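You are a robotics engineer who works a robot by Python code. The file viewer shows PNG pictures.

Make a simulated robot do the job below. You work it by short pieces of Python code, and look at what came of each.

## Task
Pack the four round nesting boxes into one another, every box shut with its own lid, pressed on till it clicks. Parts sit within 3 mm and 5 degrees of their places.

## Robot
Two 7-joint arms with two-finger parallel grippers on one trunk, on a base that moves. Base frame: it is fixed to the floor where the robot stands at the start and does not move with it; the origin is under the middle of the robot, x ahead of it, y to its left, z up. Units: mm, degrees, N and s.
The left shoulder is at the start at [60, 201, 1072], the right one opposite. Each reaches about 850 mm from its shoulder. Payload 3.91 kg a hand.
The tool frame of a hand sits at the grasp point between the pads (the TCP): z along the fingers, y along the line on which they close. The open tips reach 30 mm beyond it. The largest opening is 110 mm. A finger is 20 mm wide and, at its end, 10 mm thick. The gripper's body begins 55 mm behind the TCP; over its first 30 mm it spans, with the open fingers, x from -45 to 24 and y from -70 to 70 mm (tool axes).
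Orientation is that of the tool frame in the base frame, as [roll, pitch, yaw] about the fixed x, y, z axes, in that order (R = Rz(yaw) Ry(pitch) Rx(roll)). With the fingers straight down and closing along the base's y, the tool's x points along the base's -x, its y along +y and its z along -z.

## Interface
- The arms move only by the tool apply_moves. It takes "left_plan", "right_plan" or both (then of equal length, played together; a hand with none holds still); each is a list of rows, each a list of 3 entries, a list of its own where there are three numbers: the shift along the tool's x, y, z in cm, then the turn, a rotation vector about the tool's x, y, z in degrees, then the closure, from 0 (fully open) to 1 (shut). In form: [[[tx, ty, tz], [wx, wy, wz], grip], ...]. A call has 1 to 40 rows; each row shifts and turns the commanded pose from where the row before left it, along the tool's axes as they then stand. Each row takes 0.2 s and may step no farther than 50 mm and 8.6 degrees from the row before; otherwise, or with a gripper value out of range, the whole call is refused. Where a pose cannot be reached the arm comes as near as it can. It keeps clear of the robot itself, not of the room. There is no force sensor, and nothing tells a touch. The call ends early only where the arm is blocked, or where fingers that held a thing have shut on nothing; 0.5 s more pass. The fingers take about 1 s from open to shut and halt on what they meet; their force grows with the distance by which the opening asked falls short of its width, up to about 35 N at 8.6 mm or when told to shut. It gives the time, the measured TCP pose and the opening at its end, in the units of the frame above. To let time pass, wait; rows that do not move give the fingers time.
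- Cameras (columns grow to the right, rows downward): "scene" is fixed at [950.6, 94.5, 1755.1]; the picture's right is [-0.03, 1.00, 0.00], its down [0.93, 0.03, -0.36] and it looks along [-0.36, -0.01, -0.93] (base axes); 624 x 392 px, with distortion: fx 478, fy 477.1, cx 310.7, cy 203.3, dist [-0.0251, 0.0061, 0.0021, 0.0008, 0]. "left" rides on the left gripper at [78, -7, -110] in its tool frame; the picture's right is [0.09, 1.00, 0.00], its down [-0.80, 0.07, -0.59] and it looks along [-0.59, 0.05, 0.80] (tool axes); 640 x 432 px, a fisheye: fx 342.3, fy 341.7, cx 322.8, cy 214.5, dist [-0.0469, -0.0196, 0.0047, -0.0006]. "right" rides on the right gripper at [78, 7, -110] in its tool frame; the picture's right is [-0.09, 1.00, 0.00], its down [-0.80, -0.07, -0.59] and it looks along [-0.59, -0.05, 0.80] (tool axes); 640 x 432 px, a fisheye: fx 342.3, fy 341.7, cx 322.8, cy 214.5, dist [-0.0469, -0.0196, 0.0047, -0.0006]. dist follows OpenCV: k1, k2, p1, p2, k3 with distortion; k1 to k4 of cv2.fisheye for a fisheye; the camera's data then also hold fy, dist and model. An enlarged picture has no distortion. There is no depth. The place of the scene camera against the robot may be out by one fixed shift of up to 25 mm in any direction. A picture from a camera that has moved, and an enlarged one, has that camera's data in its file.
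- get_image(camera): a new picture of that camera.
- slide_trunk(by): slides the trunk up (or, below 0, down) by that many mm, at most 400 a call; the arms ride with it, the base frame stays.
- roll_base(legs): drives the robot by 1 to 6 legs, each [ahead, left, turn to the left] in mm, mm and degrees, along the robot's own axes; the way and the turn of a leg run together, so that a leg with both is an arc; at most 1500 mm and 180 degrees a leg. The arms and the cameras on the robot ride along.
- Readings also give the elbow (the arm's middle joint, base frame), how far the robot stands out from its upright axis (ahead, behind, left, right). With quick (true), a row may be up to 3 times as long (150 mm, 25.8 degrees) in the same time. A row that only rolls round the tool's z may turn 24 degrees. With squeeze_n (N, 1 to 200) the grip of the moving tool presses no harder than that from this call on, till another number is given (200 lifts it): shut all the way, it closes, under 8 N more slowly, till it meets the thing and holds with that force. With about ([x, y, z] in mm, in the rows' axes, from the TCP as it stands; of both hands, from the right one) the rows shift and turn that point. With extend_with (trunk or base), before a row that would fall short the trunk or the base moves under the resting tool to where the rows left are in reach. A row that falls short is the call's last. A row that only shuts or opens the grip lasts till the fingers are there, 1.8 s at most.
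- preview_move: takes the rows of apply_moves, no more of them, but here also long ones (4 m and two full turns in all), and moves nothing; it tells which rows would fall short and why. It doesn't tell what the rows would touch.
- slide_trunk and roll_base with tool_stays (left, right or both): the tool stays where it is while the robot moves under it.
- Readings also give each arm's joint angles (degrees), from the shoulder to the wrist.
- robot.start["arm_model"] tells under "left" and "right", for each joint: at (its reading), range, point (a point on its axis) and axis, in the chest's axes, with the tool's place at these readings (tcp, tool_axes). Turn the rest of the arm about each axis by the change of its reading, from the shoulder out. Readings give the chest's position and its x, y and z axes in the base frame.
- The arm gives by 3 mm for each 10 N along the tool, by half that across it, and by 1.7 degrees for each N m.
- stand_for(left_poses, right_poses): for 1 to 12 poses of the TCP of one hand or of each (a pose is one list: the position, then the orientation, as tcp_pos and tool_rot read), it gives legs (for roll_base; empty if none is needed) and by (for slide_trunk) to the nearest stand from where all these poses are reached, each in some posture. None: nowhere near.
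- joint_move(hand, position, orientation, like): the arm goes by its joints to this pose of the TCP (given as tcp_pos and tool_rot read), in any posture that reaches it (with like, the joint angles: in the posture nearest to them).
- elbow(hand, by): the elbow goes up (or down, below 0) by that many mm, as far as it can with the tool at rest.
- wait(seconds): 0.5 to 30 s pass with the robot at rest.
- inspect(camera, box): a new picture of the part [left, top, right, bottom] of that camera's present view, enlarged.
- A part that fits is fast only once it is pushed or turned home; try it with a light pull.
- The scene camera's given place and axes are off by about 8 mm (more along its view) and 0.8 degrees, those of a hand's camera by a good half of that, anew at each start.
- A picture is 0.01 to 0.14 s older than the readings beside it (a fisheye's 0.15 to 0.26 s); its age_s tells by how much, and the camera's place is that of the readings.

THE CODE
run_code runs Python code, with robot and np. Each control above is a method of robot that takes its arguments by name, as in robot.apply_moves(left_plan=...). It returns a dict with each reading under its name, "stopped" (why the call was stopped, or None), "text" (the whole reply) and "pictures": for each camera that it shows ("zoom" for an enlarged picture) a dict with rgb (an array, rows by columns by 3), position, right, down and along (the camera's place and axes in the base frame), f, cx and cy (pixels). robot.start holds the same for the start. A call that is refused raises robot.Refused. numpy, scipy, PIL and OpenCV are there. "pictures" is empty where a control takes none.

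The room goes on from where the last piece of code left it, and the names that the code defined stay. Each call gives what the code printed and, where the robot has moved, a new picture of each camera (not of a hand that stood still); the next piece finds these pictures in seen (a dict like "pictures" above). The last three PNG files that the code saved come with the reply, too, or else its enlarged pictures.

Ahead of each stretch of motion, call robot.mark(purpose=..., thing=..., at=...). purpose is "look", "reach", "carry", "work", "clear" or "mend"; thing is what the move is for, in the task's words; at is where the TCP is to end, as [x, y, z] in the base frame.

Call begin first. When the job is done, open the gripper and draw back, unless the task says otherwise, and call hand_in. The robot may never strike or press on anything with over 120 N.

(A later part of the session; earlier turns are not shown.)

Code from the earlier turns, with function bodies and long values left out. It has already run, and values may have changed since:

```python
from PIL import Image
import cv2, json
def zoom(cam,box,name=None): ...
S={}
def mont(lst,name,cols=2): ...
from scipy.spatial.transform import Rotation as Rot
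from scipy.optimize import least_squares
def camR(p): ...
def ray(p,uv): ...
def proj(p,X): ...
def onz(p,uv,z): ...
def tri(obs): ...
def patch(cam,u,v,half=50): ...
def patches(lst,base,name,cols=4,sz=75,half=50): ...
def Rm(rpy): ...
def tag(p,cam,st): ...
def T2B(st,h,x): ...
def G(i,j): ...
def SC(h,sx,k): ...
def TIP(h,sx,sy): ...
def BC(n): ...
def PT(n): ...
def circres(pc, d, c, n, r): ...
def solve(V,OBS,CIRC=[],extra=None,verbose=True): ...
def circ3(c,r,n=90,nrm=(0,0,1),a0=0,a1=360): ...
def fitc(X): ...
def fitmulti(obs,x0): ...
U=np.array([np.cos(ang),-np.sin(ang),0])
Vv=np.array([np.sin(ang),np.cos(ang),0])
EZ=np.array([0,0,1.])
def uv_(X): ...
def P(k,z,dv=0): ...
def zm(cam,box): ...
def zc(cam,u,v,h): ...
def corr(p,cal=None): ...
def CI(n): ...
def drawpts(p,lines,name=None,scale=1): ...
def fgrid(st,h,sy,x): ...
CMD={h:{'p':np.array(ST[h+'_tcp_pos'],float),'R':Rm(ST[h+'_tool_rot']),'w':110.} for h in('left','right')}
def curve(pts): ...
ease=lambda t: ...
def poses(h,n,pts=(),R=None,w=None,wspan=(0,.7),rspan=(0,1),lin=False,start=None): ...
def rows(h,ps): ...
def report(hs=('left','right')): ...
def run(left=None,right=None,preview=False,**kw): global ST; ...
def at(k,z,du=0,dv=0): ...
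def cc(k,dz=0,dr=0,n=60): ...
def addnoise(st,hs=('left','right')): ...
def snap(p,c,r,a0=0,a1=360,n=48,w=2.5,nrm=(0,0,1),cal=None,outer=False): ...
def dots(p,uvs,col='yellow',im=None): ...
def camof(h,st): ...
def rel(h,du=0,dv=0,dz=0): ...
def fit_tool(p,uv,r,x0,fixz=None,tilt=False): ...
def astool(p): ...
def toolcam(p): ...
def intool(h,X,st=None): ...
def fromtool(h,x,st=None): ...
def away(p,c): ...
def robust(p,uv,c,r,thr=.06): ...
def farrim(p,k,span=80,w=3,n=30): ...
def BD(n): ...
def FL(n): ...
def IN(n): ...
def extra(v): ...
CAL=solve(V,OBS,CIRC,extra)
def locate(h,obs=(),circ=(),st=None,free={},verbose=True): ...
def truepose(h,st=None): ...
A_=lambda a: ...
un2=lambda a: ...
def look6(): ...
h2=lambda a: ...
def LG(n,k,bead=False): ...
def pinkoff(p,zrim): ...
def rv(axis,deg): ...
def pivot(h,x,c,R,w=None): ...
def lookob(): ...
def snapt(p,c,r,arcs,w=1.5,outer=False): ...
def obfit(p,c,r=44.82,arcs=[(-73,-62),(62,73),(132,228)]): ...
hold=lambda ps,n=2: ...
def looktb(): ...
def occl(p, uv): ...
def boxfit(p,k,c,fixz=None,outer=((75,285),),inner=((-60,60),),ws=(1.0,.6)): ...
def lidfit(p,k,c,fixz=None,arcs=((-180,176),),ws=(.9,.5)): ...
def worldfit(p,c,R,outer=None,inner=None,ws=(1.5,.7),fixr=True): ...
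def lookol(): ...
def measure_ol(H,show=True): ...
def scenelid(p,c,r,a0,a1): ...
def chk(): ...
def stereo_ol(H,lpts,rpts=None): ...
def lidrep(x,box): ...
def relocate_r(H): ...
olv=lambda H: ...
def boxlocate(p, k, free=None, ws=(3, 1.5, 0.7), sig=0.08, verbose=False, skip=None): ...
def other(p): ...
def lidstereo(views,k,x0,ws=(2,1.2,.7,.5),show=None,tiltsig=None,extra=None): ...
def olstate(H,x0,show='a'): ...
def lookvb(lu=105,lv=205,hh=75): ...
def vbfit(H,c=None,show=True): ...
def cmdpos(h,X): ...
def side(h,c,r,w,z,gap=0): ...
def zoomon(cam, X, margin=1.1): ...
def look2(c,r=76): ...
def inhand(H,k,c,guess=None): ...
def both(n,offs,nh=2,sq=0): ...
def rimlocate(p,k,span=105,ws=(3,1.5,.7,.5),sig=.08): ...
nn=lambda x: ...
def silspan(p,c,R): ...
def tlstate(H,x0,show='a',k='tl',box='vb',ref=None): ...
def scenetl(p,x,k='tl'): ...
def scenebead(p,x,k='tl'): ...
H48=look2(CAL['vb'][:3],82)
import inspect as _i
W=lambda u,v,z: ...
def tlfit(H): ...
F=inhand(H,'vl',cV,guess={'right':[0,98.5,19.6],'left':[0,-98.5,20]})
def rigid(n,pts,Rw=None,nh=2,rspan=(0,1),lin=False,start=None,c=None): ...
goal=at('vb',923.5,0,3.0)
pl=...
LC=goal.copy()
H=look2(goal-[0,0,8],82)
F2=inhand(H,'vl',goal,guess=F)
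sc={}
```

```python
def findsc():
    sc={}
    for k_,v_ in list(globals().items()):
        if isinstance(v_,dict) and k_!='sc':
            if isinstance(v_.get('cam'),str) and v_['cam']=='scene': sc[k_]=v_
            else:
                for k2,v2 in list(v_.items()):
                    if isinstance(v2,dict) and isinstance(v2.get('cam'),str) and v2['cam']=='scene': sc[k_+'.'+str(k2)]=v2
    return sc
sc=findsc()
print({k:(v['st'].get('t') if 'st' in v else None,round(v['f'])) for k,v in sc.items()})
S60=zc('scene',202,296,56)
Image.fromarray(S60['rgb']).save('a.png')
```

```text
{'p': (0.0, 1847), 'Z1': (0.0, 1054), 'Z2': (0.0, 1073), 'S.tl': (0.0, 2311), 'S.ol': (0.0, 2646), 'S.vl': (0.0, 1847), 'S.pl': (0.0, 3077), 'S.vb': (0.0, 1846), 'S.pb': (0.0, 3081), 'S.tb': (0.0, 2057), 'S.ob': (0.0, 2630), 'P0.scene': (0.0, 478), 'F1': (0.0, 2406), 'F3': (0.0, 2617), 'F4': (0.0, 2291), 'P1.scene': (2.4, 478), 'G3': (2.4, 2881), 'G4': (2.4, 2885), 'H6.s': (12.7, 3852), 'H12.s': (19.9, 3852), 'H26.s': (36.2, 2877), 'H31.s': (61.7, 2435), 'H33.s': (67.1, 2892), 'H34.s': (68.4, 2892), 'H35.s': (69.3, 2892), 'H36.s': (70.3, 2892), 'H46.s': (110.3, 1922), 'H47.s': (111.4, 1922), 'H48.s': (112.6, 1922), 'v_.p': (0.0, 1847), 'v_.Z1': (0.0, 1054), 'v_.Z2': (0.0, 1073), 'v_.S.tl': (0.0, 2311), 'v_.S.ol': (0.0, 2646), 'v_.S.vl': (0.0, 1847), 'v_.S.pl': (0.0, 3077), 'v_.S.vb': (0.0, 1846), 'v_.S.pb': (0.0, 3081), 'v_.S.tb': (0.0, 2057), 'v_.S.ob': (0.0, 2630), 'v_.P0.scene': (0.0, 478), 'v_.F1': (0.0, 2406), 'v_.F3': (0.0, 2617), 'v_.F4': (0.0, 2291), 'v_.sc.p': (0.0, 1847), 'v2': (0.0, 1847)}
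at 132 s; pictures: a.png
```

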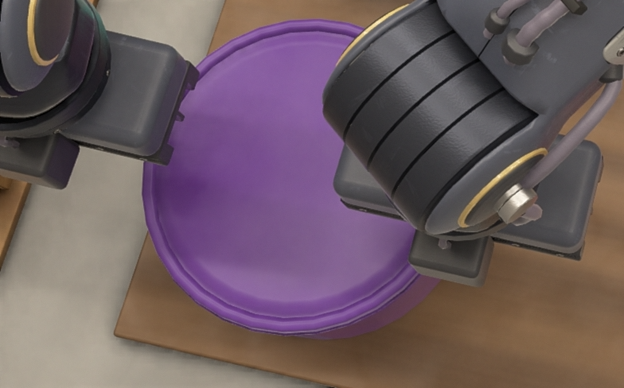

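```python
for p_ in (S['vb'],H48['s']):
    cv,_=worldfit(p_,CAL['vb'][:3],CAL['vb'][3],85);print('box by scene',np.round(uv_(cv-CAL['vb'][:3])[0],2).tolist())
def scenevl(p,x,show=True):
    o=other(p);q=corr(p);x=np.array(x,float)
    for w in(2.5,1.5,.8):
        uv=snap(p,x[:3],CAL['vl'][3],0,357,120,w,nrm=nn(x));uv=uv[~o(uv)];d=ray(q,uv)
        s=least_squares(lambda y:circres(q,d,np.r_[y,x[2]],nn(x),CAL['vl'][3]),x[:2],loss='cauchy',f_scale=.02);x[:2]=s.x
    return x,uv
x0,_=scenevl(S['vl'],np.r_[CAL['vl'][:3],0,0]);print('lid on peg by scene',uv_(x0[:3]-CAL['vl'][:3]))
H60=H
pr=fromtool('right',F2['right'][:3]);pl_=fromtool('left',F2['left'][:3]);print(uv_(pr-CAL['vb'][:3]),uv_(pl_-CAL['vb'][:3]))
x60,e=lidstereo([H['r'],H['l']],'vl',np.r_[(pr+pl_)/2,2.3*Vv[:2]]);print(e);lidrep(x60,CAL['vb'][:3])
xs,uv=scenevl(S60,x60);lidrep(xs,CAL['vb'][:3])
ims=[dots(p_,proj(corr(p_),circ3(CAL['vb'][:3],CAL['vb'][3],90)),'red') for p_ in(H['r'],H['l'])]
mont(ims+[dots(S60,uv)],'a')
```

```text
box by scene [-0.23, 0.04, 0.0]
box by scene [-0.06, -0.15, 0.0]
lid on peg by scene [[-0.4 -0.2  0. ]]
[[-0.9 -0.3 16.4]] [[-0.   3.4 20.2]]
0.157
groove-rim uvz [-0.32, 0.84, 18.33] skirt foot [-0.18, 0.6, 10.83] low side (deg uv) [-1.04, 1.8]
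groove-rim uvz [1.64, -0.17, 18.33] skirt foot [1.77, -0.41, 10.83] low side (deg uv) [-1.04, 1.8]
at 132 s; pictures: a.png
```

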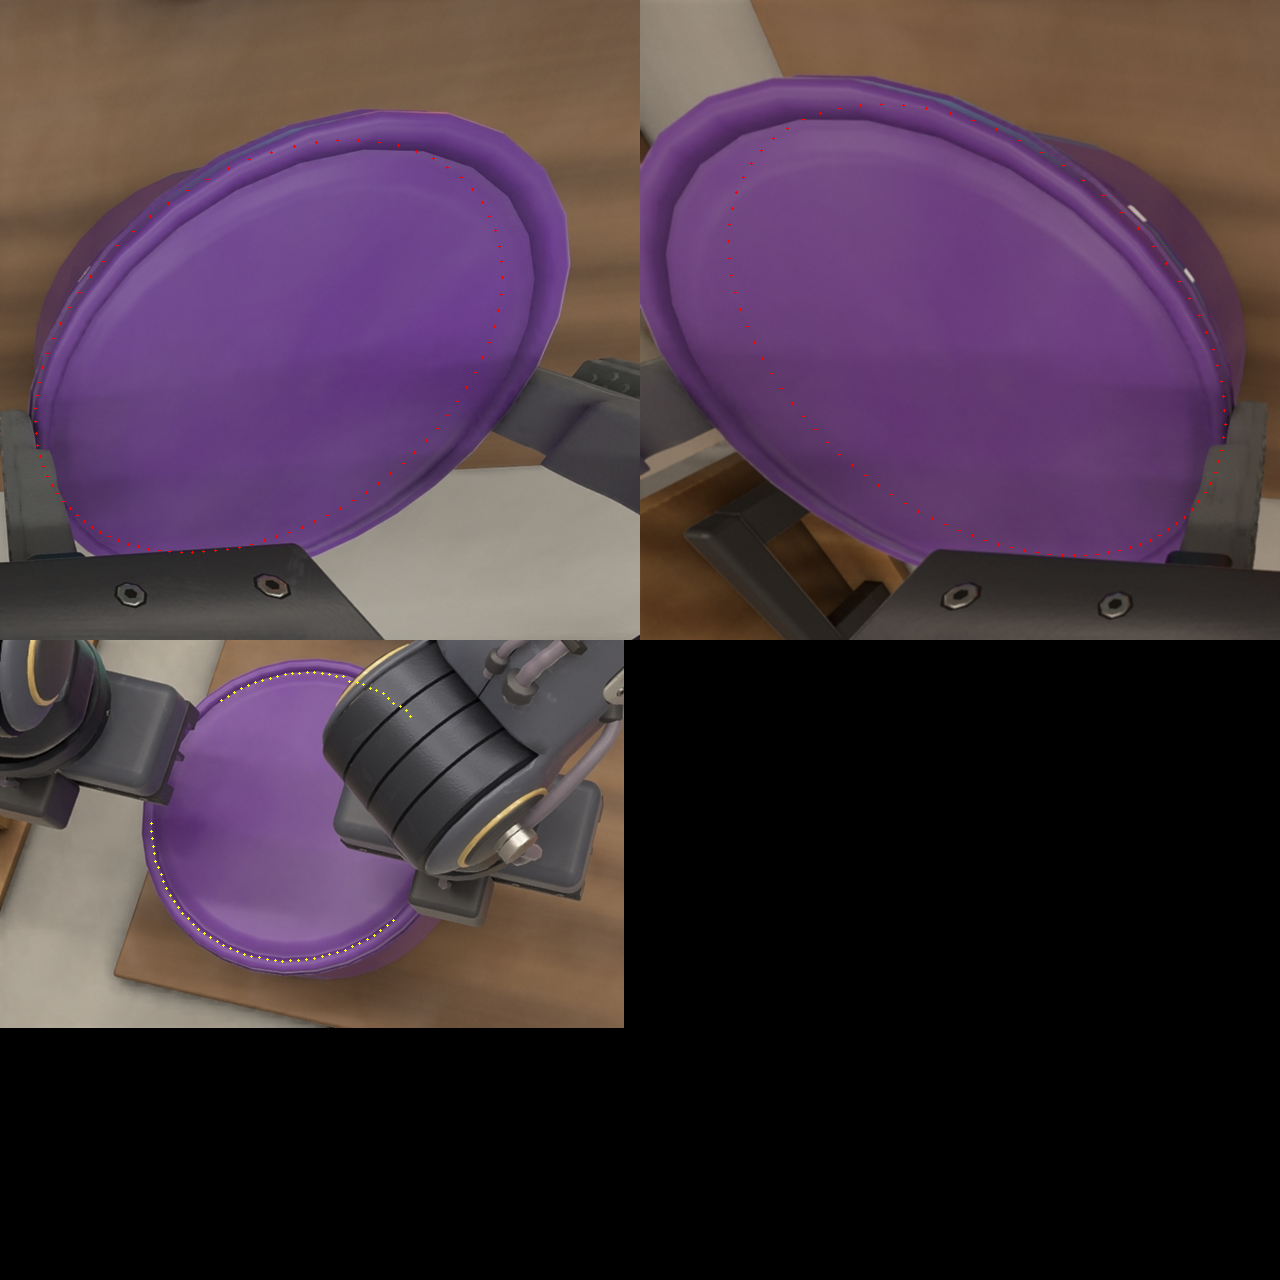

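```python
G60={'r':zc('right',420,65,62),'l':zc('left',225,68,62)}
def enh(a):
    a=a.astype(float);lo,hi=np.percentile(a,[1,99]);return np.clip((a-lo)/(hi-lo)*255,0,255).astype(np.uint8)
ims=[enh(G60[k]['rgb']) for k in 'rl']
ims+=[dots(p_,proj(corr(p_),circ3(CAL['vb'][:3],CAL['vb'][3],90)),'red') for p_ in(H48['r'],H48['l'])]
mont(ims,'a')
```

```text
at 132 s; pictures: a.png
```

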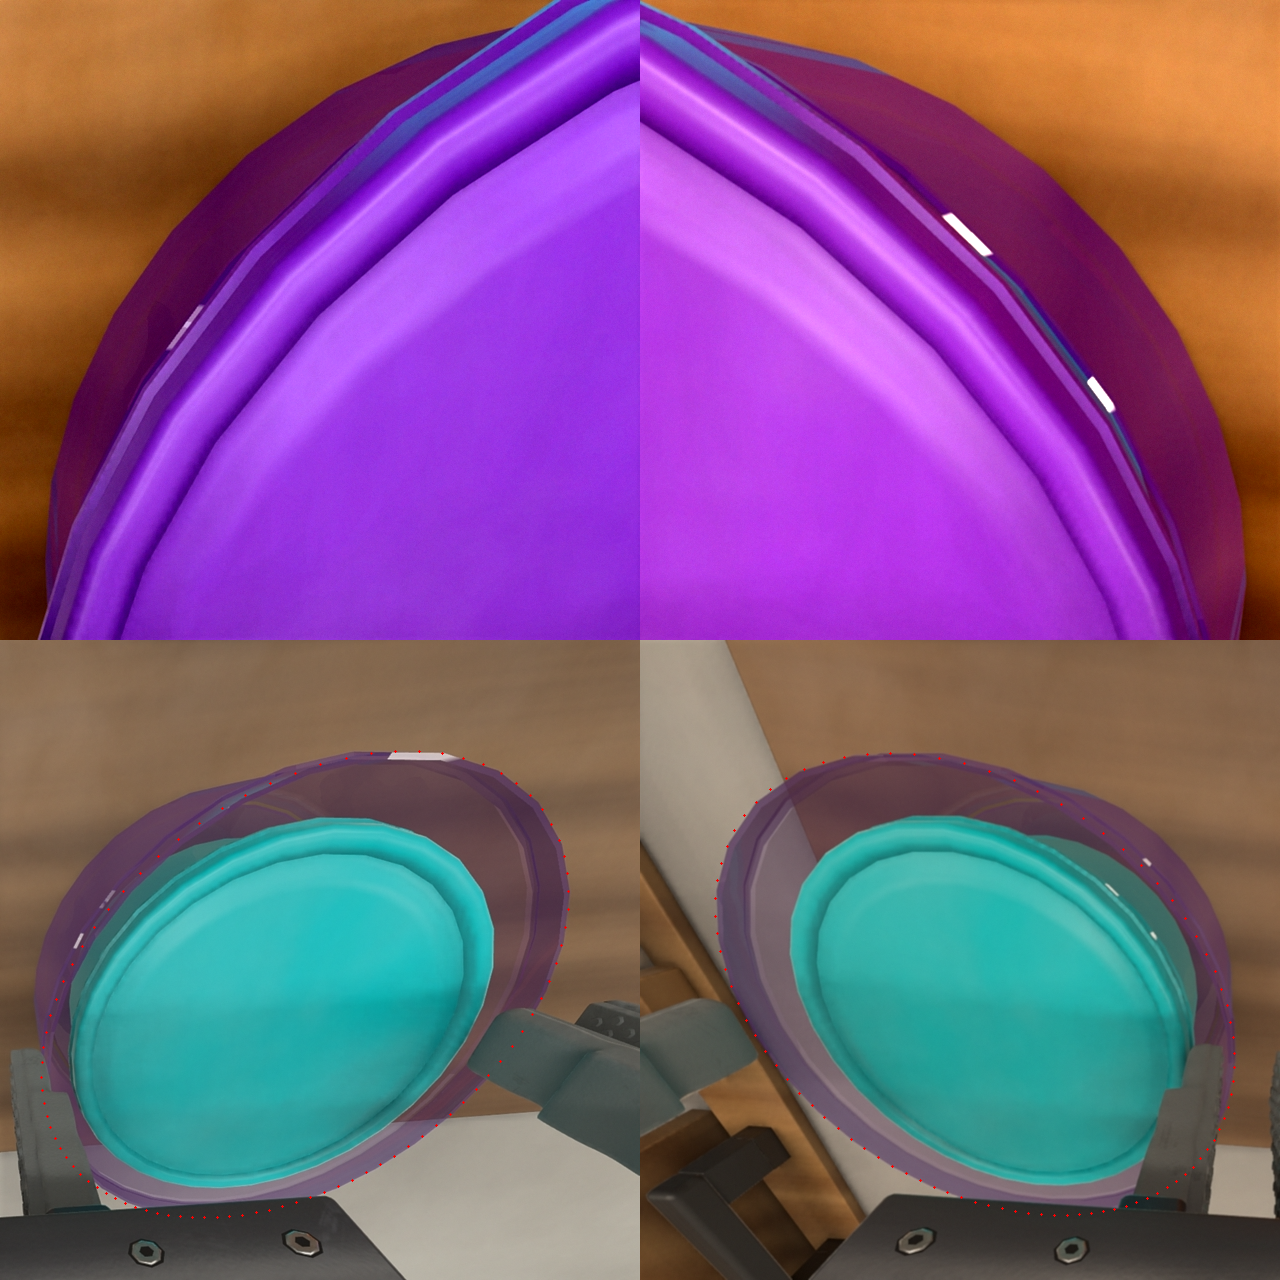

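```python
def vlstate(x0,show=True):
    H=look2(CAL['vb'][:3]+[0,0,5],82);H['s']=zc('scene',202,296,56)
    x,e=lidstereo([H['r'],H['l']],'vl',x0,ws=(2.5,1.5,1,.5));print('hands',truepose('right'),truepose('left'),e);lidrep(x,CAL['vb'][:3])
    xs,uv=scenevl(H['s'],x+np.r_[1.5*U-.8*Vv,0,0]);print('scene',end=' ');lidrep(xs,CAL['vb'][:3])
    if show: mont([H['r']['rgb'],H['l']['rgb'],dots(H['s'],uv)],'a')
    return H,x,xs
g=LC-1.6*U+2.9*Vv-4.5*EZ
pl=rigid(3,[g],rv(U,-.7),nh=2)
robot.mark(purpose='carry',thing='purple lid',at=pl['right'][-1]['p'].tolist())
run(**pl);d=g-LC;LC=g
H61,x61,xs61=vlstate(x60+np.r_[d,.7*Vv[:2]])
```

```text
t 133.0 stopped None chest z 1071.0
left tcp [793.  -16.8 935. ] rot [-177.8, 0.1, 169.0] err uvz [-0.51, -0.5, 1.53] rot err uvz [1.0, -0.1, 0.12] w 14.9 / 16 q [-27.0, 67.5, 1.5, 52.4, -18.5, 69.4, 36.1]
right tcp [ 756.  -208.3  946. ] rot [-176.3, -0.2, 168.7] err uvz [-1.58, -7.37, 1.41] rot err uvz [-0.5, 0.2, -0.18] w 15.0 / 16 q [1.0, 45.7, -2.2, 71.6, -24.9, 63.9, 8.7]
hands ([781.33, -59.92, 946.07], [-3.75, 0.05, -0.17]) ([781.2, 136.8, 933.32], [-2.17, -0.13, 0.2]) 0.219
groove-rim uvz [-2.15, 2.32, 13.4] skirt foot [-1.85, 2.12, 5.9] low side (deg uv) [-2.26, 1.55]
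scene groove-rim uvz [-0.12, 2.23, 13.4] skirt foot [0.18, 2.03, 5.9] low side (deg uv) [-2.26, 1.55]
at 133 s; pictures: scene, right, left, a.png
```

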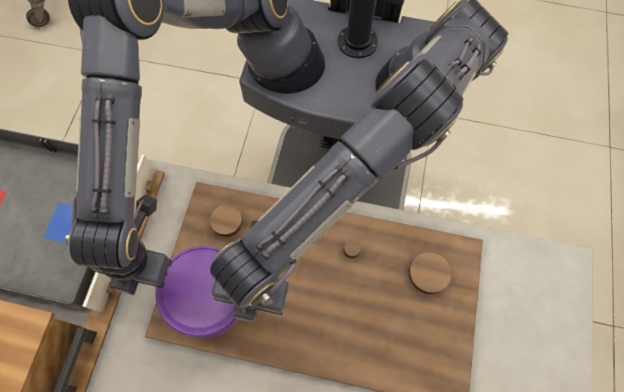

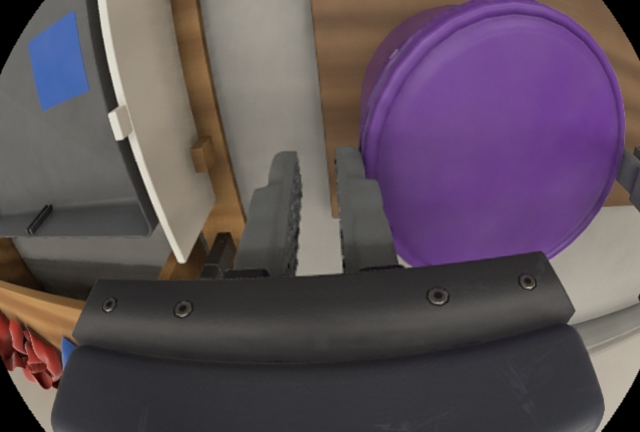

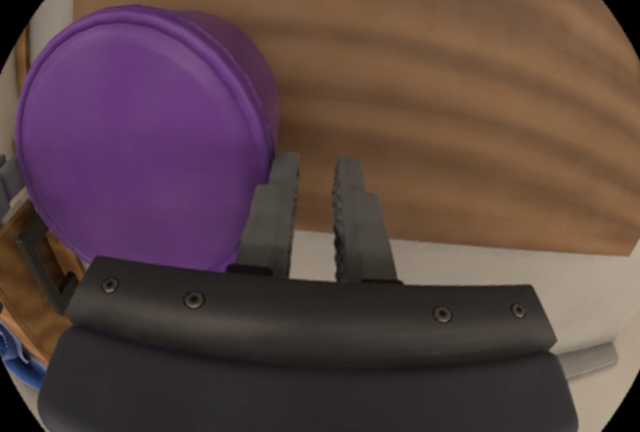

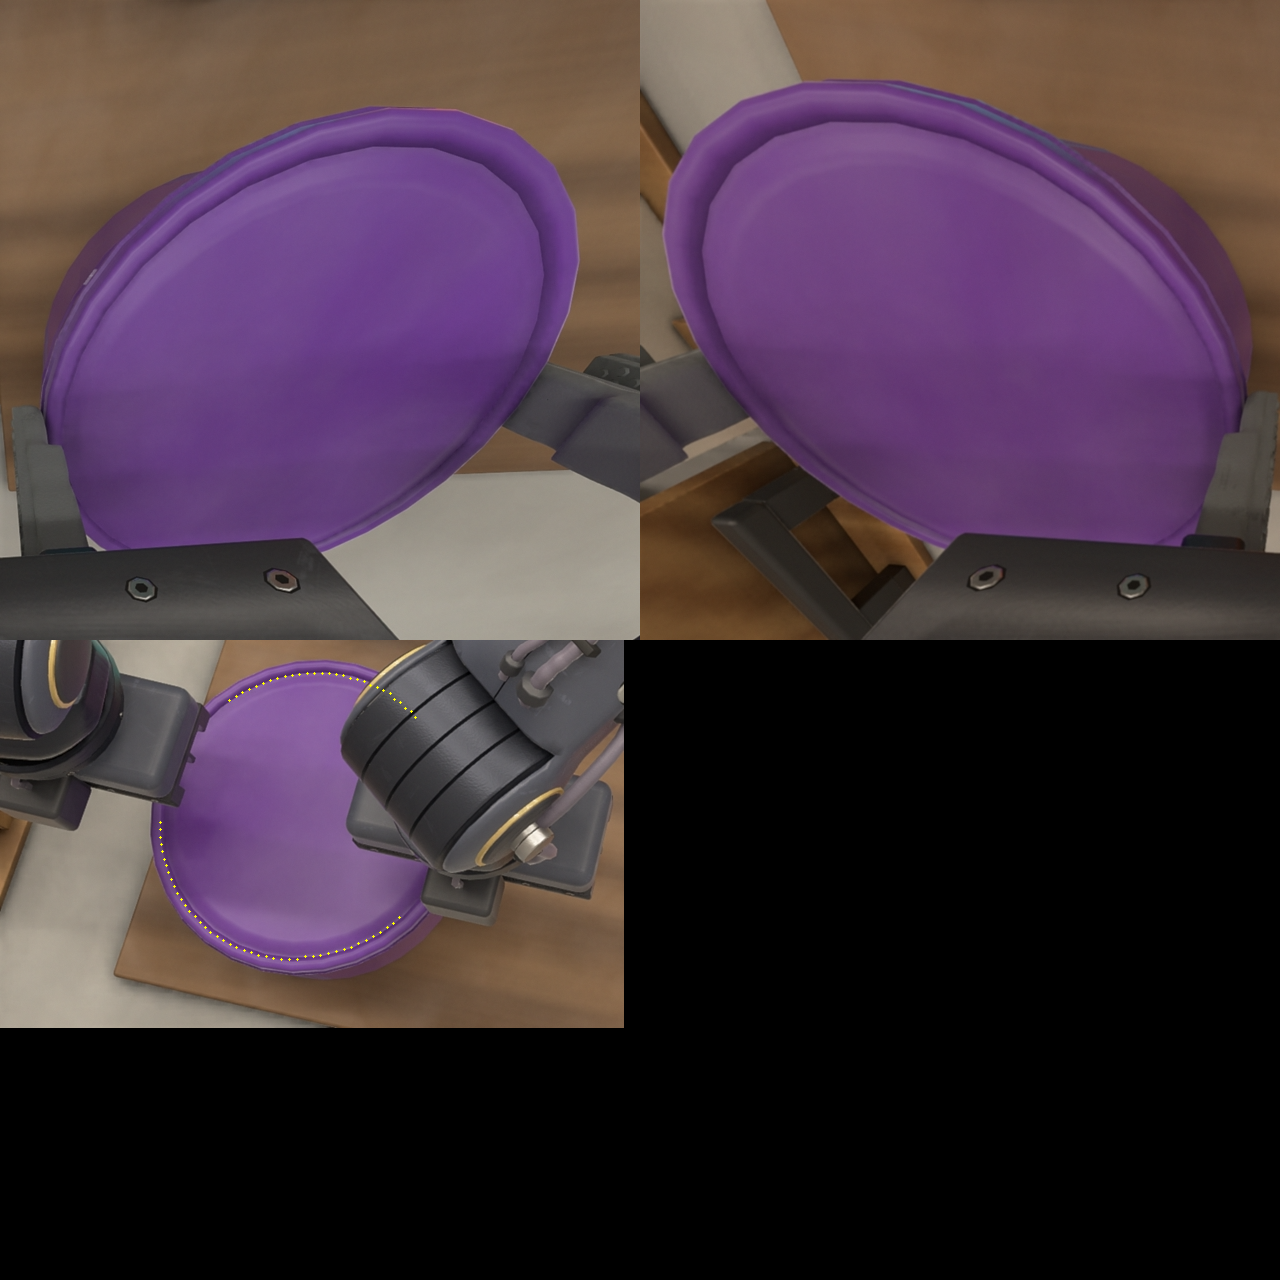

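```python
def lid5(p,c,k='vl'):
    f,uo=lidfit(p,k,c,ws=(2.5,1.5,1,.6));q=toolcam(p);do=ray(q,uo)
    s=least_squares(lambda x:circres(q,do,x[:3],nn(x),CAL[k][3]),np.r_[f[:3],0,0],loss='cauchy',f_scale=.08)
    n=nn(s.x);h=p['cam'];nw=-(fromtool(h,n,p['st'])-fromtool(h,[0,0,0],p['st']))
    return np.round(s.x,2).tolist(),np.round(np.degrees(uv_(nw)[0,:2]),2).tolist()
for H_ in(H60,H61):
    print(lid5(H_['r'],[.7,97,19]),lid5(H_['l'],[.3,-97,18]))
```

```text
([0.85, 97.59, 19.5, -0.02, -0.18], [0.1, 3.09]) ([0.35, -96.23, 15.88, 0.2, -0.02], [0.37, 1.65])
([0.99, 97.79, 19.09, -0.44, -0.02], [-0.38, 3.77]) ([0.41, -96.54, 15.47, 0.06, 0.08], [-0.07, 2.1])
at 133 s; pictures: none, as the robot has not moved
```

```python
g=LC-3.6*Vv-3.9*EZ
pl=rigid(5,[LC-3*EZ,LC-1.2*Vv-3.8*EZ,g],nh=2,lin=True)
robot.mark(purpose='carry',thing='purple lid',at=pl['right'][-1]['p'].tolist())
run(**pl);d=g-LC;LC=g
H62,x62,xs62=vlstate(np.r_[x61[:3]+d,2.8*Vv[:2]],show=False)
print(lid5(H62['r'],[.7,97,19]),lid5(H62['l'],[.3,-97,18]))
a,b=H61['s']['rgb'],H62['s']['rgb']
mont([H62['r']['rgb'],H62['l']['rgb'],cv2.resize(a[240:360,260:460],None,fx=3.2,fy=3.2,interpolation=cv2.INTER_CUBIC),cv2.resize(b[240:360,260:460],None,fx=3.2,fy=3.2,interpolation=cv2.INTER_CUBIC)],'a')
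```

```text
t 134.5 stopped None chest z 1071.0
left tcp [791.6 -18.6 929. ] rot [-177.4, -0.2, 168.9] err uvz [-1.54, 1.06, -0.57] rot err uvz [0.6, 0.2, 0.02] w 14.9 / 16 q [-26.8, 68.2, 1.8, 52.0, -18.3, 69.2, 35.7]
right tcp [ 756.1 -212.3  939.9] rot [-176.3, -0.2, 168.7] err uvz [-0.71, -7.68, -0.79] rot err uvz [-0.5, 0.2, -0.18] w 15.0 / 16 q [1.5, 46.1, -2.3, 71.8, -24.9, 63.2, 8.4]
hands ([783.02, -62.38, 940.5], [-3.7, 0.17, -0.22]) ([781.85, 134.47, 928.79], [-2.5, 0.18, -0.31]) 0.148
groove-rim uvz [-1.97, -0.11, 9.16] skirt foot [-1.75, -0.67, 1.66] low side (deg uv) [-1.63, 4.3]
scene groove-rim uvz [0.33, 0.3, 9.16] skirt foot [0.55, -0.26, 1.66] low side (deg uv) [-1.63, 4.3]
([0.79, 98.81, 21.19, 0.03, 0.96], [0.2, 2.74]) ([0.12, -96.26, 16.61, 0.09, 0.65], [0.27, 1.85])
at 135 s; pictures: scene, right, left, a.png
```

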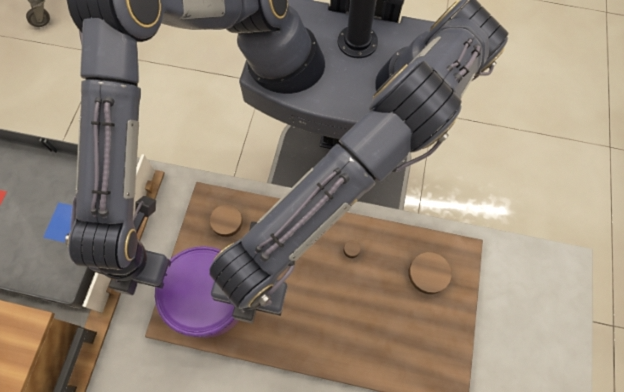

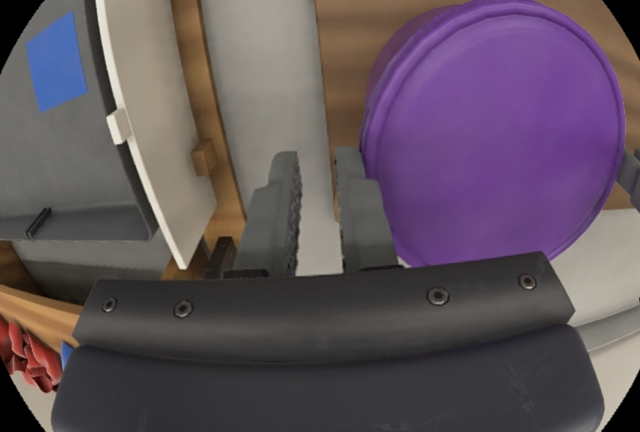

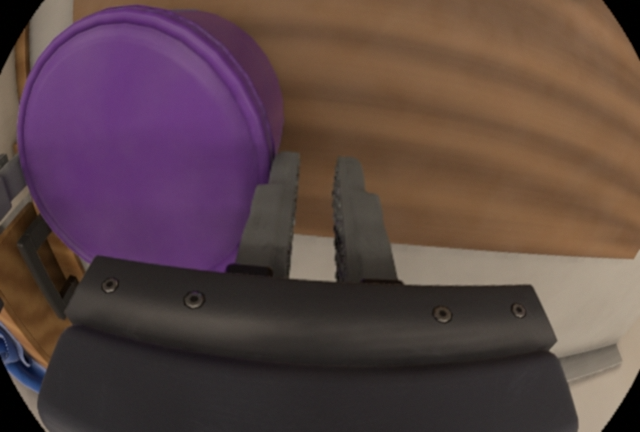

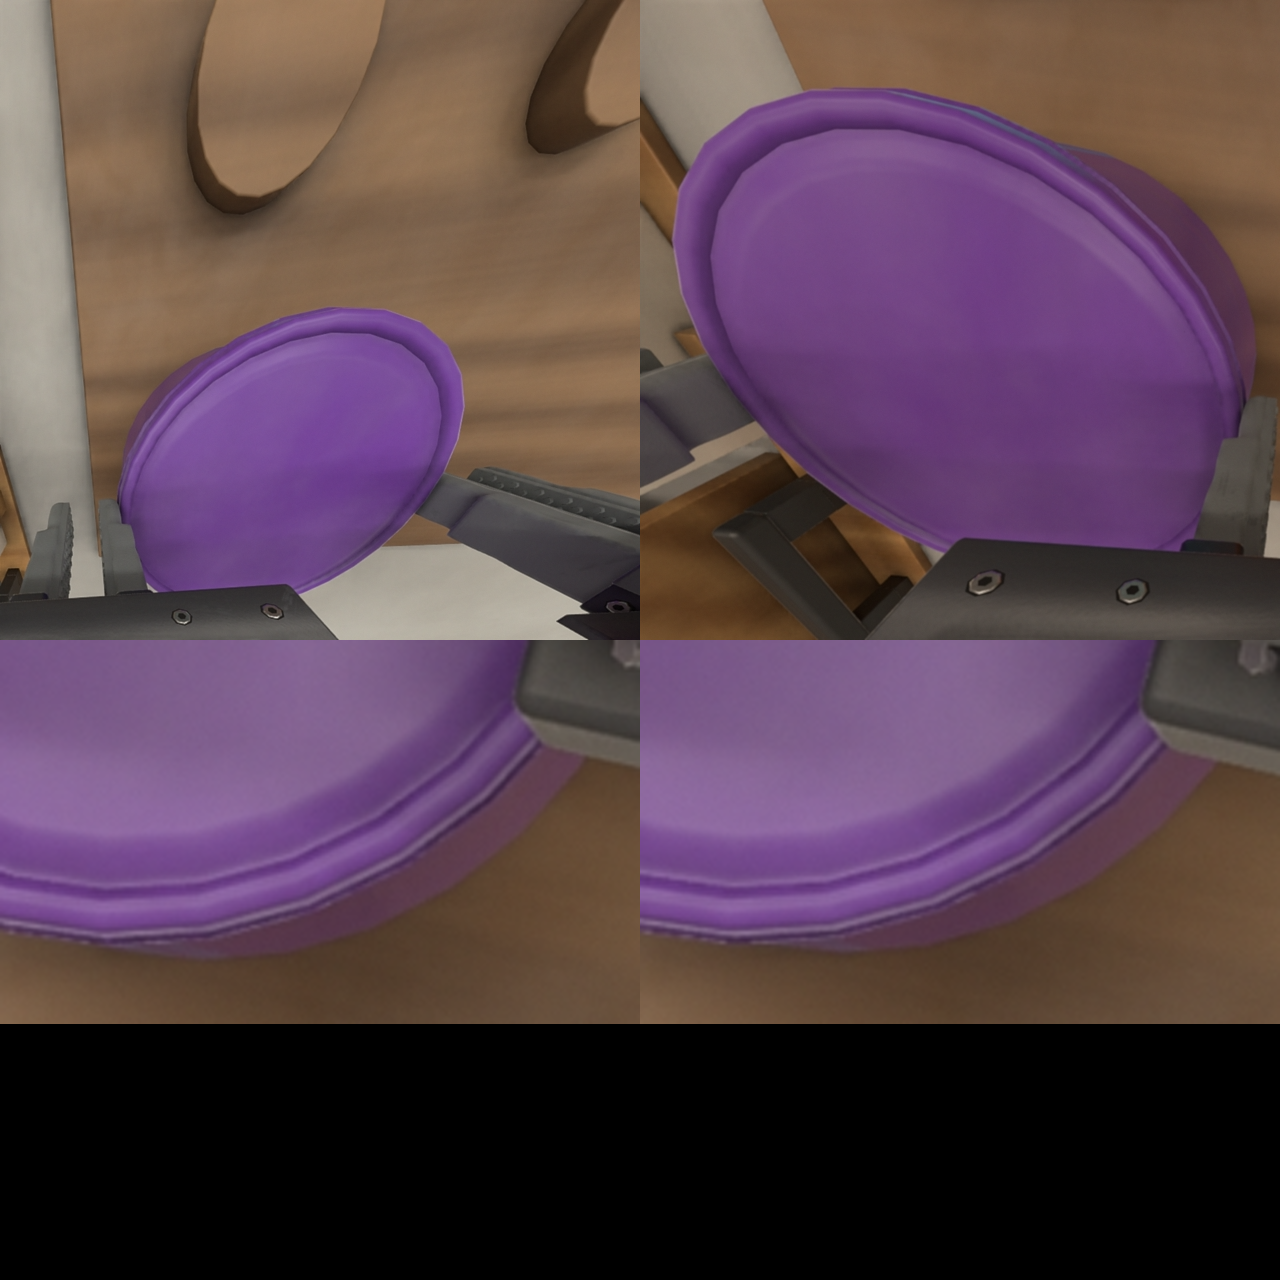

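```python
g=LC-.8*Vv-8.4*EZ
pl=rigid(6,[LC-.7*Vv-4*EZ,g],rv(U,3.2),nh=2,rspan=(0,.85))
robot.mark(purpose='carry',thing='purple lid',at=pl['right'][-1]['p'].tolist())
run(**pl);d=g-LC;LC=g
H63,x63,xs63=vlstate(np.r_[x62[:3]+[0,0,-6.5]-.8*Vv,0,0])
print(lid5(H63['r'],[.7,97.5,19.5]),lid5(H63['l'],[.3,-97,18]))
```

```text
t 136.2 stopped None chest z 1072.0
left tcp [792.7 -21.5 930.2] rot [179.7, 0.1, 168.9] err uvz [0.1, 0.19, 3.7] rot err uvz [0.3, -0.1, 0.02] w 15.2 / 16 q [-28.4, 69.9, 0.5, 49.0, -19.3, 72.0, 36.7]
right tcp [ 754.  -213.8  931.7] rot [-179.7, -0.2, 168.6] err uvz [-2.48, -7.47, 4.6] rot err uvz [-0.3, 0.2, -0.28] w 14.7 / 16 q [4.2, 46.7, -0.8, 71.2, -22.5, 62.3, 5.9]
hands ([781.85, -64.19, 932.36], [-0.37, 0.05, -0.08]) ([782.39, 131.78, 930.16], [0.38, 0.04, 0.08]) 0.141
groove-rim uvz [-1.19, -1.47, 2.77] skirt foot [-1.34, -1.42, -4.73] low side (deg uv) [1.18, -0.36]
scene groove-rim uvz [0.01, -2.7, 2.77] skirt foot [-0.14, -2.66, -4.73] low side (deg uv) [1.18, -0.36]
([0.49, 97.42, 19.46, 0.27, -0.22], [0.32, 0.6]) ([0.68, -99.21, 19.25, -0.14, -0.3], [-0.1, -0.08])
at 136 s; pictures: scene, right, left, a.png
```

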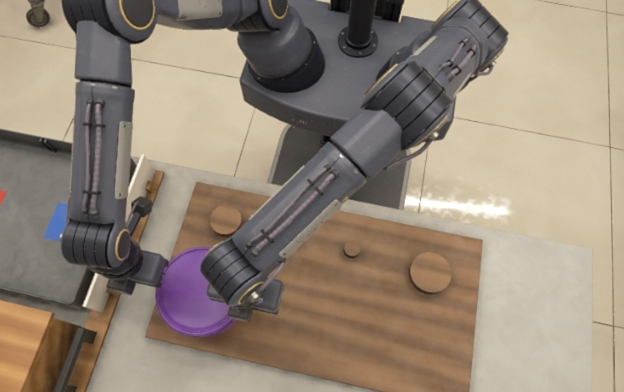

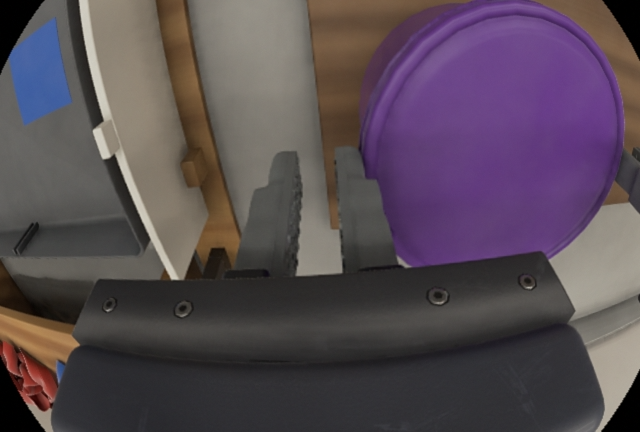

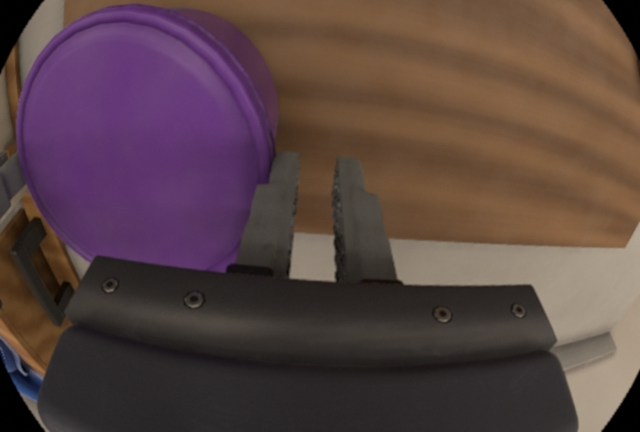

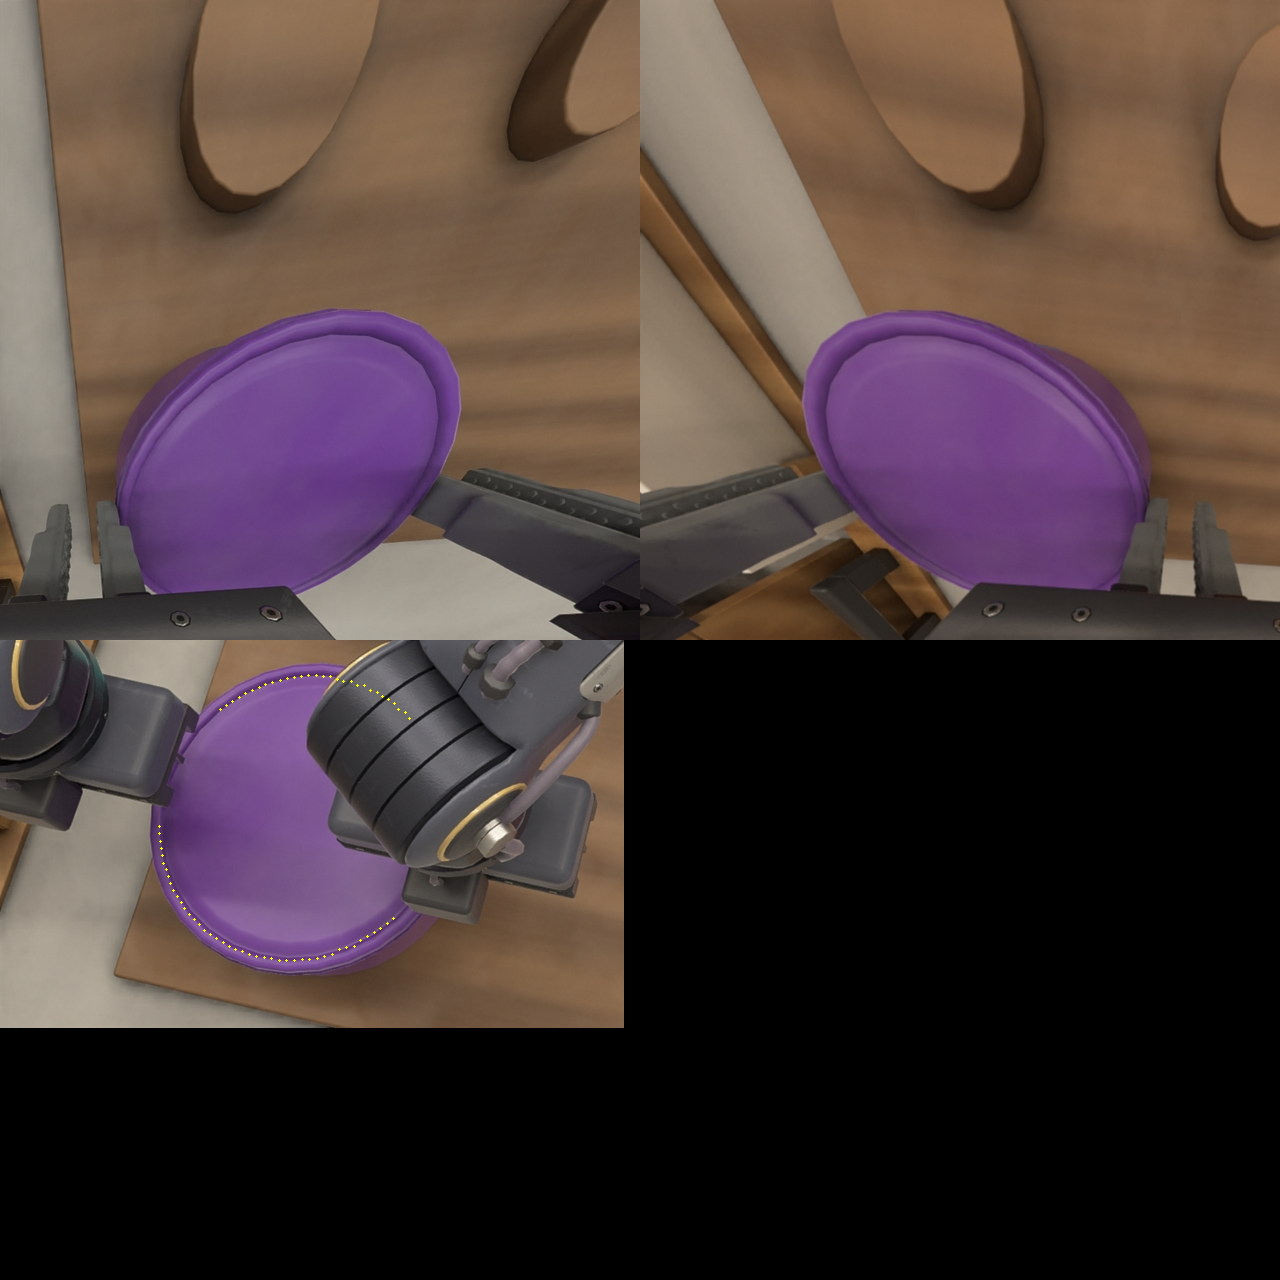

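```python
def snapset(): return {'r':zc('right',420,65,62),'l':zc('left',225,68,62),'s':zc('scene',202,296,50),'s2':zc('scene',208,318,22),'R':zm('right',[352,0,640,288]),'L':zm('left',[0,0,288,288])}
G63=snapset()
print(lid5(G63['R'],[.7,97.5,19.5]),lid5(G63['L'],[.5,-99,19.3]))
NEUT={h:dict(CMD[h]) for h in CMD}
pl={}
for h,s in(('left',-1),('right',1)):
    c0=CMD[h];pl[h]=hold([dict(c0,p=rel(h,0,s*a,-b)) for a,b in((1.3,.2),(2.3,1.0),(2.5,2.3),(2.5,3.5),(2.5,4.2))],2)
robot.mark(purpose='work',thing='purple lid',at=(NEUT['right']['p']+[0,0,3]).tolist())
run(**pl);LC=LC-4.2*EZ
G64=snapset()
print(lid5(G64['R'],[.7,97,19]),lid5(G64['L'],[.5,-98.5,19]))
mont([enh(G[k]['rgb']) for G in(G63,G64) for k in 'rl'],'a')
```

```text
([0.52, 98.95, 21.98, 0.51, 0.5], [0.55, -0.13]) ([0.72, -99.26, 19.28, -0.23, -0.16], [-0.19, -0.21])
t 137.7 stopped None chest z 1072.1
left tcp [793.8 -21.3 928.6] rot [179.6, 0.1, 169.0] err uvz [1.14, 3.09, 6.3] rot err uvz [0.4, -0.1, 0.12] w 14.6 / 16 q [-28.4, 70.4, 0.4, 48.5, -19.4, 72.2, 36.6]
right tcp [ 755.7 -214.   929.3] rot [-179.5, -0.1, 168.6] err uvz [-0.78, -9.84, 6.4] rot err uvz [-0.5, 0.1, -0.28] w 14.6 / 16 q [4.1, 47.0, -0.9, 71.2, -22.7, 62.0, 6.1]
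([0.57, 98.15, 19.98, 0.45, 0.45], [0.52, 0.09]) ([0.95, -99.15, 19.24, -0.15, -0.63], [-0.17, 0.26])
at 138 s; pictures: scene, a.png
```

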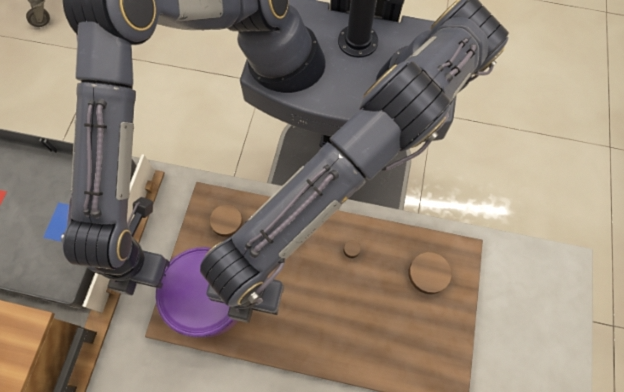

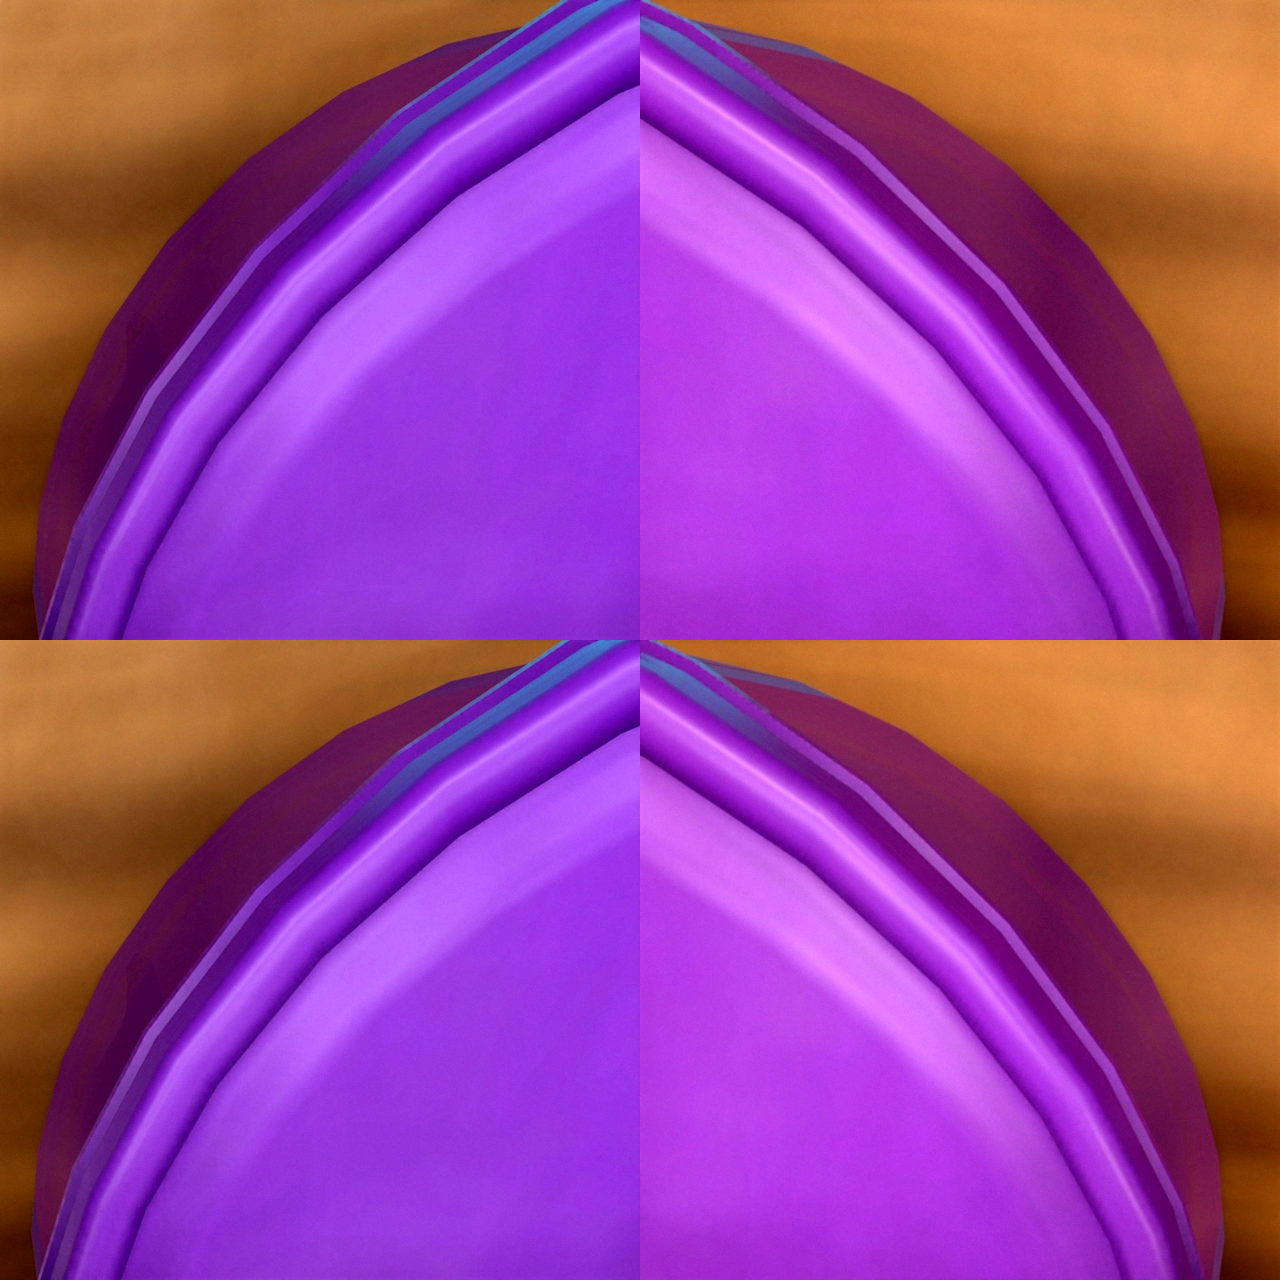

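```python
def shift(a,b,mask):
    a=cv2.GaussianBlur(cv2.cvtColor(a,cv2.COLOR_RGB2GRAY).astype(np.float32),(0,0),1);b=cv2.GaussianBlur(cv2.cvtColor(b,cv2.COLOR_RGB2GRAY).astype(np.float32),(0,0),1)
    M=np.eye(2,3,dtype=np.float32);cc,M=cv2.findTransformECC(a,b,M,cv2.MOTION_TRANSLATION,(3,100,1e-7),mask.astype(np.uint8),1);return np.round(M[:,2],2).tolist(),round(cc,4)
xr=np.r_[xs63[:2],907.58+2.2,0,0]
vd=CAL['vb'][:3]-corr(G63['s'])['position'];vd=uv_(vd)[0];print('per mm down: apparent',-vd[:2]/abs(vd[2]))
def botedge(p,ref=None):
    # radius (about the old box centre) at which the box's foot meets the board, scene camera
    c=np.r_[CAL['vb'][:2],832.];a=away(p,c)+180;uv=snap(p,c,69.5,a-42,a+8,26,4);q=corr(p);d=ray(q,uv);X=q['position']+d*((832-q['position'][2])/d[:,2])[:,None]
    return np.linalg.norm(X[:,:2]-c[:2],axis=1),uv
for G in(G63,G64):
    xs,uv=scenevl(G['s'],xr);lidrep(xs,CAL['vb'][:3]);r,uvb=botedge(G['s2']);print(np.round(np.median(r),2),r)
mont([G63['s2']['rgb'],dots(G64['s2'],uvb)],'a')
```

```text
per mm down: apparent [0.1 0.3]
groove-rim uvz [-0.32, -2.8, 2.2] skirt foot [-0.32, -2.8, -5.3] low side (deg uv) [0.0, 0.0]
71.65 [66.8 66.6 66.4 67.4 66.9 66.5 66.2 65.9 71.7 71.6 71.6 71.6 71.7 71.9 71.7 71.6 71.7 71.7 71.9 72.  71.9 71.8 71.8 72.  72.2 65.8]
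groove-rim uvz [-0.29, -2.15, 2.2] skirt foot [-0.29, -2.15, -5.3] low side (deg uv) [0.0, 0.0]
71.7 [67.4 67.1 68.5 68.  65.9 67.1 66.7 66.5 66.3 66.3 71.7 71.7 71.9 72.  71.8 71.7 71.7 71.8 72.  72.  71.9 71.8 71.9 72.  72.5 67.8]
at 138 s; pictures: a.png
```

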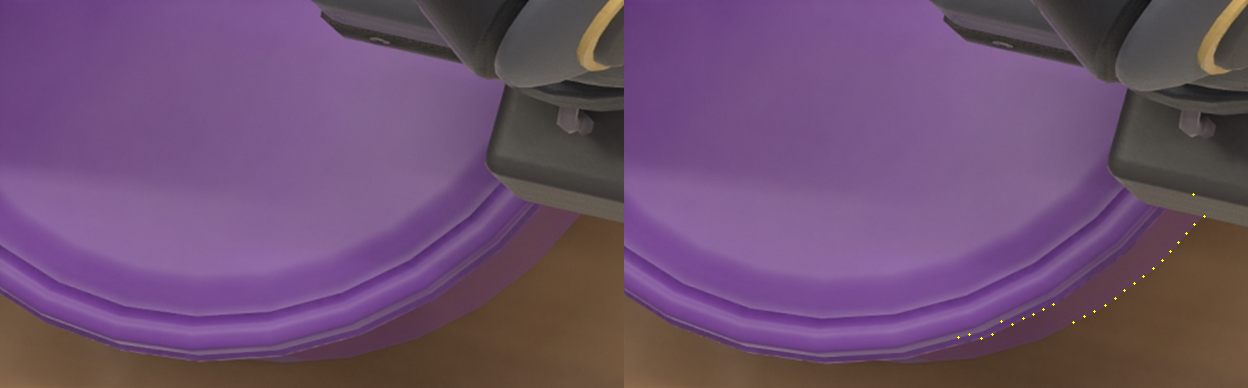

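```python
pl={h:hold(poses(h,4,[rel(h,0,-s*1.2,dz)]),2) for h,s,dz in(('left',-1,10.0),('right',1,9.4))}
robot.mark(purpose='work',thing='purple lid',at=pl['right'][-1]['p'].tolist())
run(**pl)
G65=snapset()
print(lid5(G65['R'],[.7,97,19]),lid5(G65['L'],[.5,-98.5,19]))
xs,uv=scenevl(G65['s'],xr);lidrep(xs,CAL['vb'][:3]);r,uvb=botedge(G65['s2']);print(r)
mont([enh(G[k]['rgb']) for G in(G64,G65) for k in 'rl']+[G64['s2']['rgb'],G65['s2']['rgb']],'a')
```

```text
t 139.0 stopped None chest z 1071.6
left tcp [793.6 -21.8 930.4] rot [179.1, -0.1, 169.0] err uvz [1.04, 1.36, -1.9] rot err uvz [0.9, 0.1, 0.12] w 14.8 / 16 q [-28.7, 69.9, 0.3, 48.7, -19.4, 72.7, 36.9]
right tcp [ 754.8 -213.6  932.6] rot [-179.3, -0.3, 168.5] err uvz [-1.74, -8.42, 0.3] rot err uvz [-0.7, 0.3, -0.38] w 14.5 / 16 q [3.8, 46.4, -1.0, 71.6, -22.7, 62.4, 6.3]
([0.58, 98.14, 19.61, 0.38, 0.14], [0.55, 0.6]) ([1.17, -98.85, 18.02, 0.45, -0.48], [0.6, -0.4])
groove-rim uvz [-0.05, -3.41, 2.2] skirt foot [-0.05, -3.41, -5.3] low side (deg uv) [0.0, 0.0]
[66.7 68.  67.7 67.1 66.7 66.3 66.  65.8 71.  70.9 70.8 70.9 71.  71.  70.8 70.8 70.8 70.9 71.1 71.  70.9 70.8 70.9 71.  73.  68.5]
at 139 s; pictures: scene, a.png
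```

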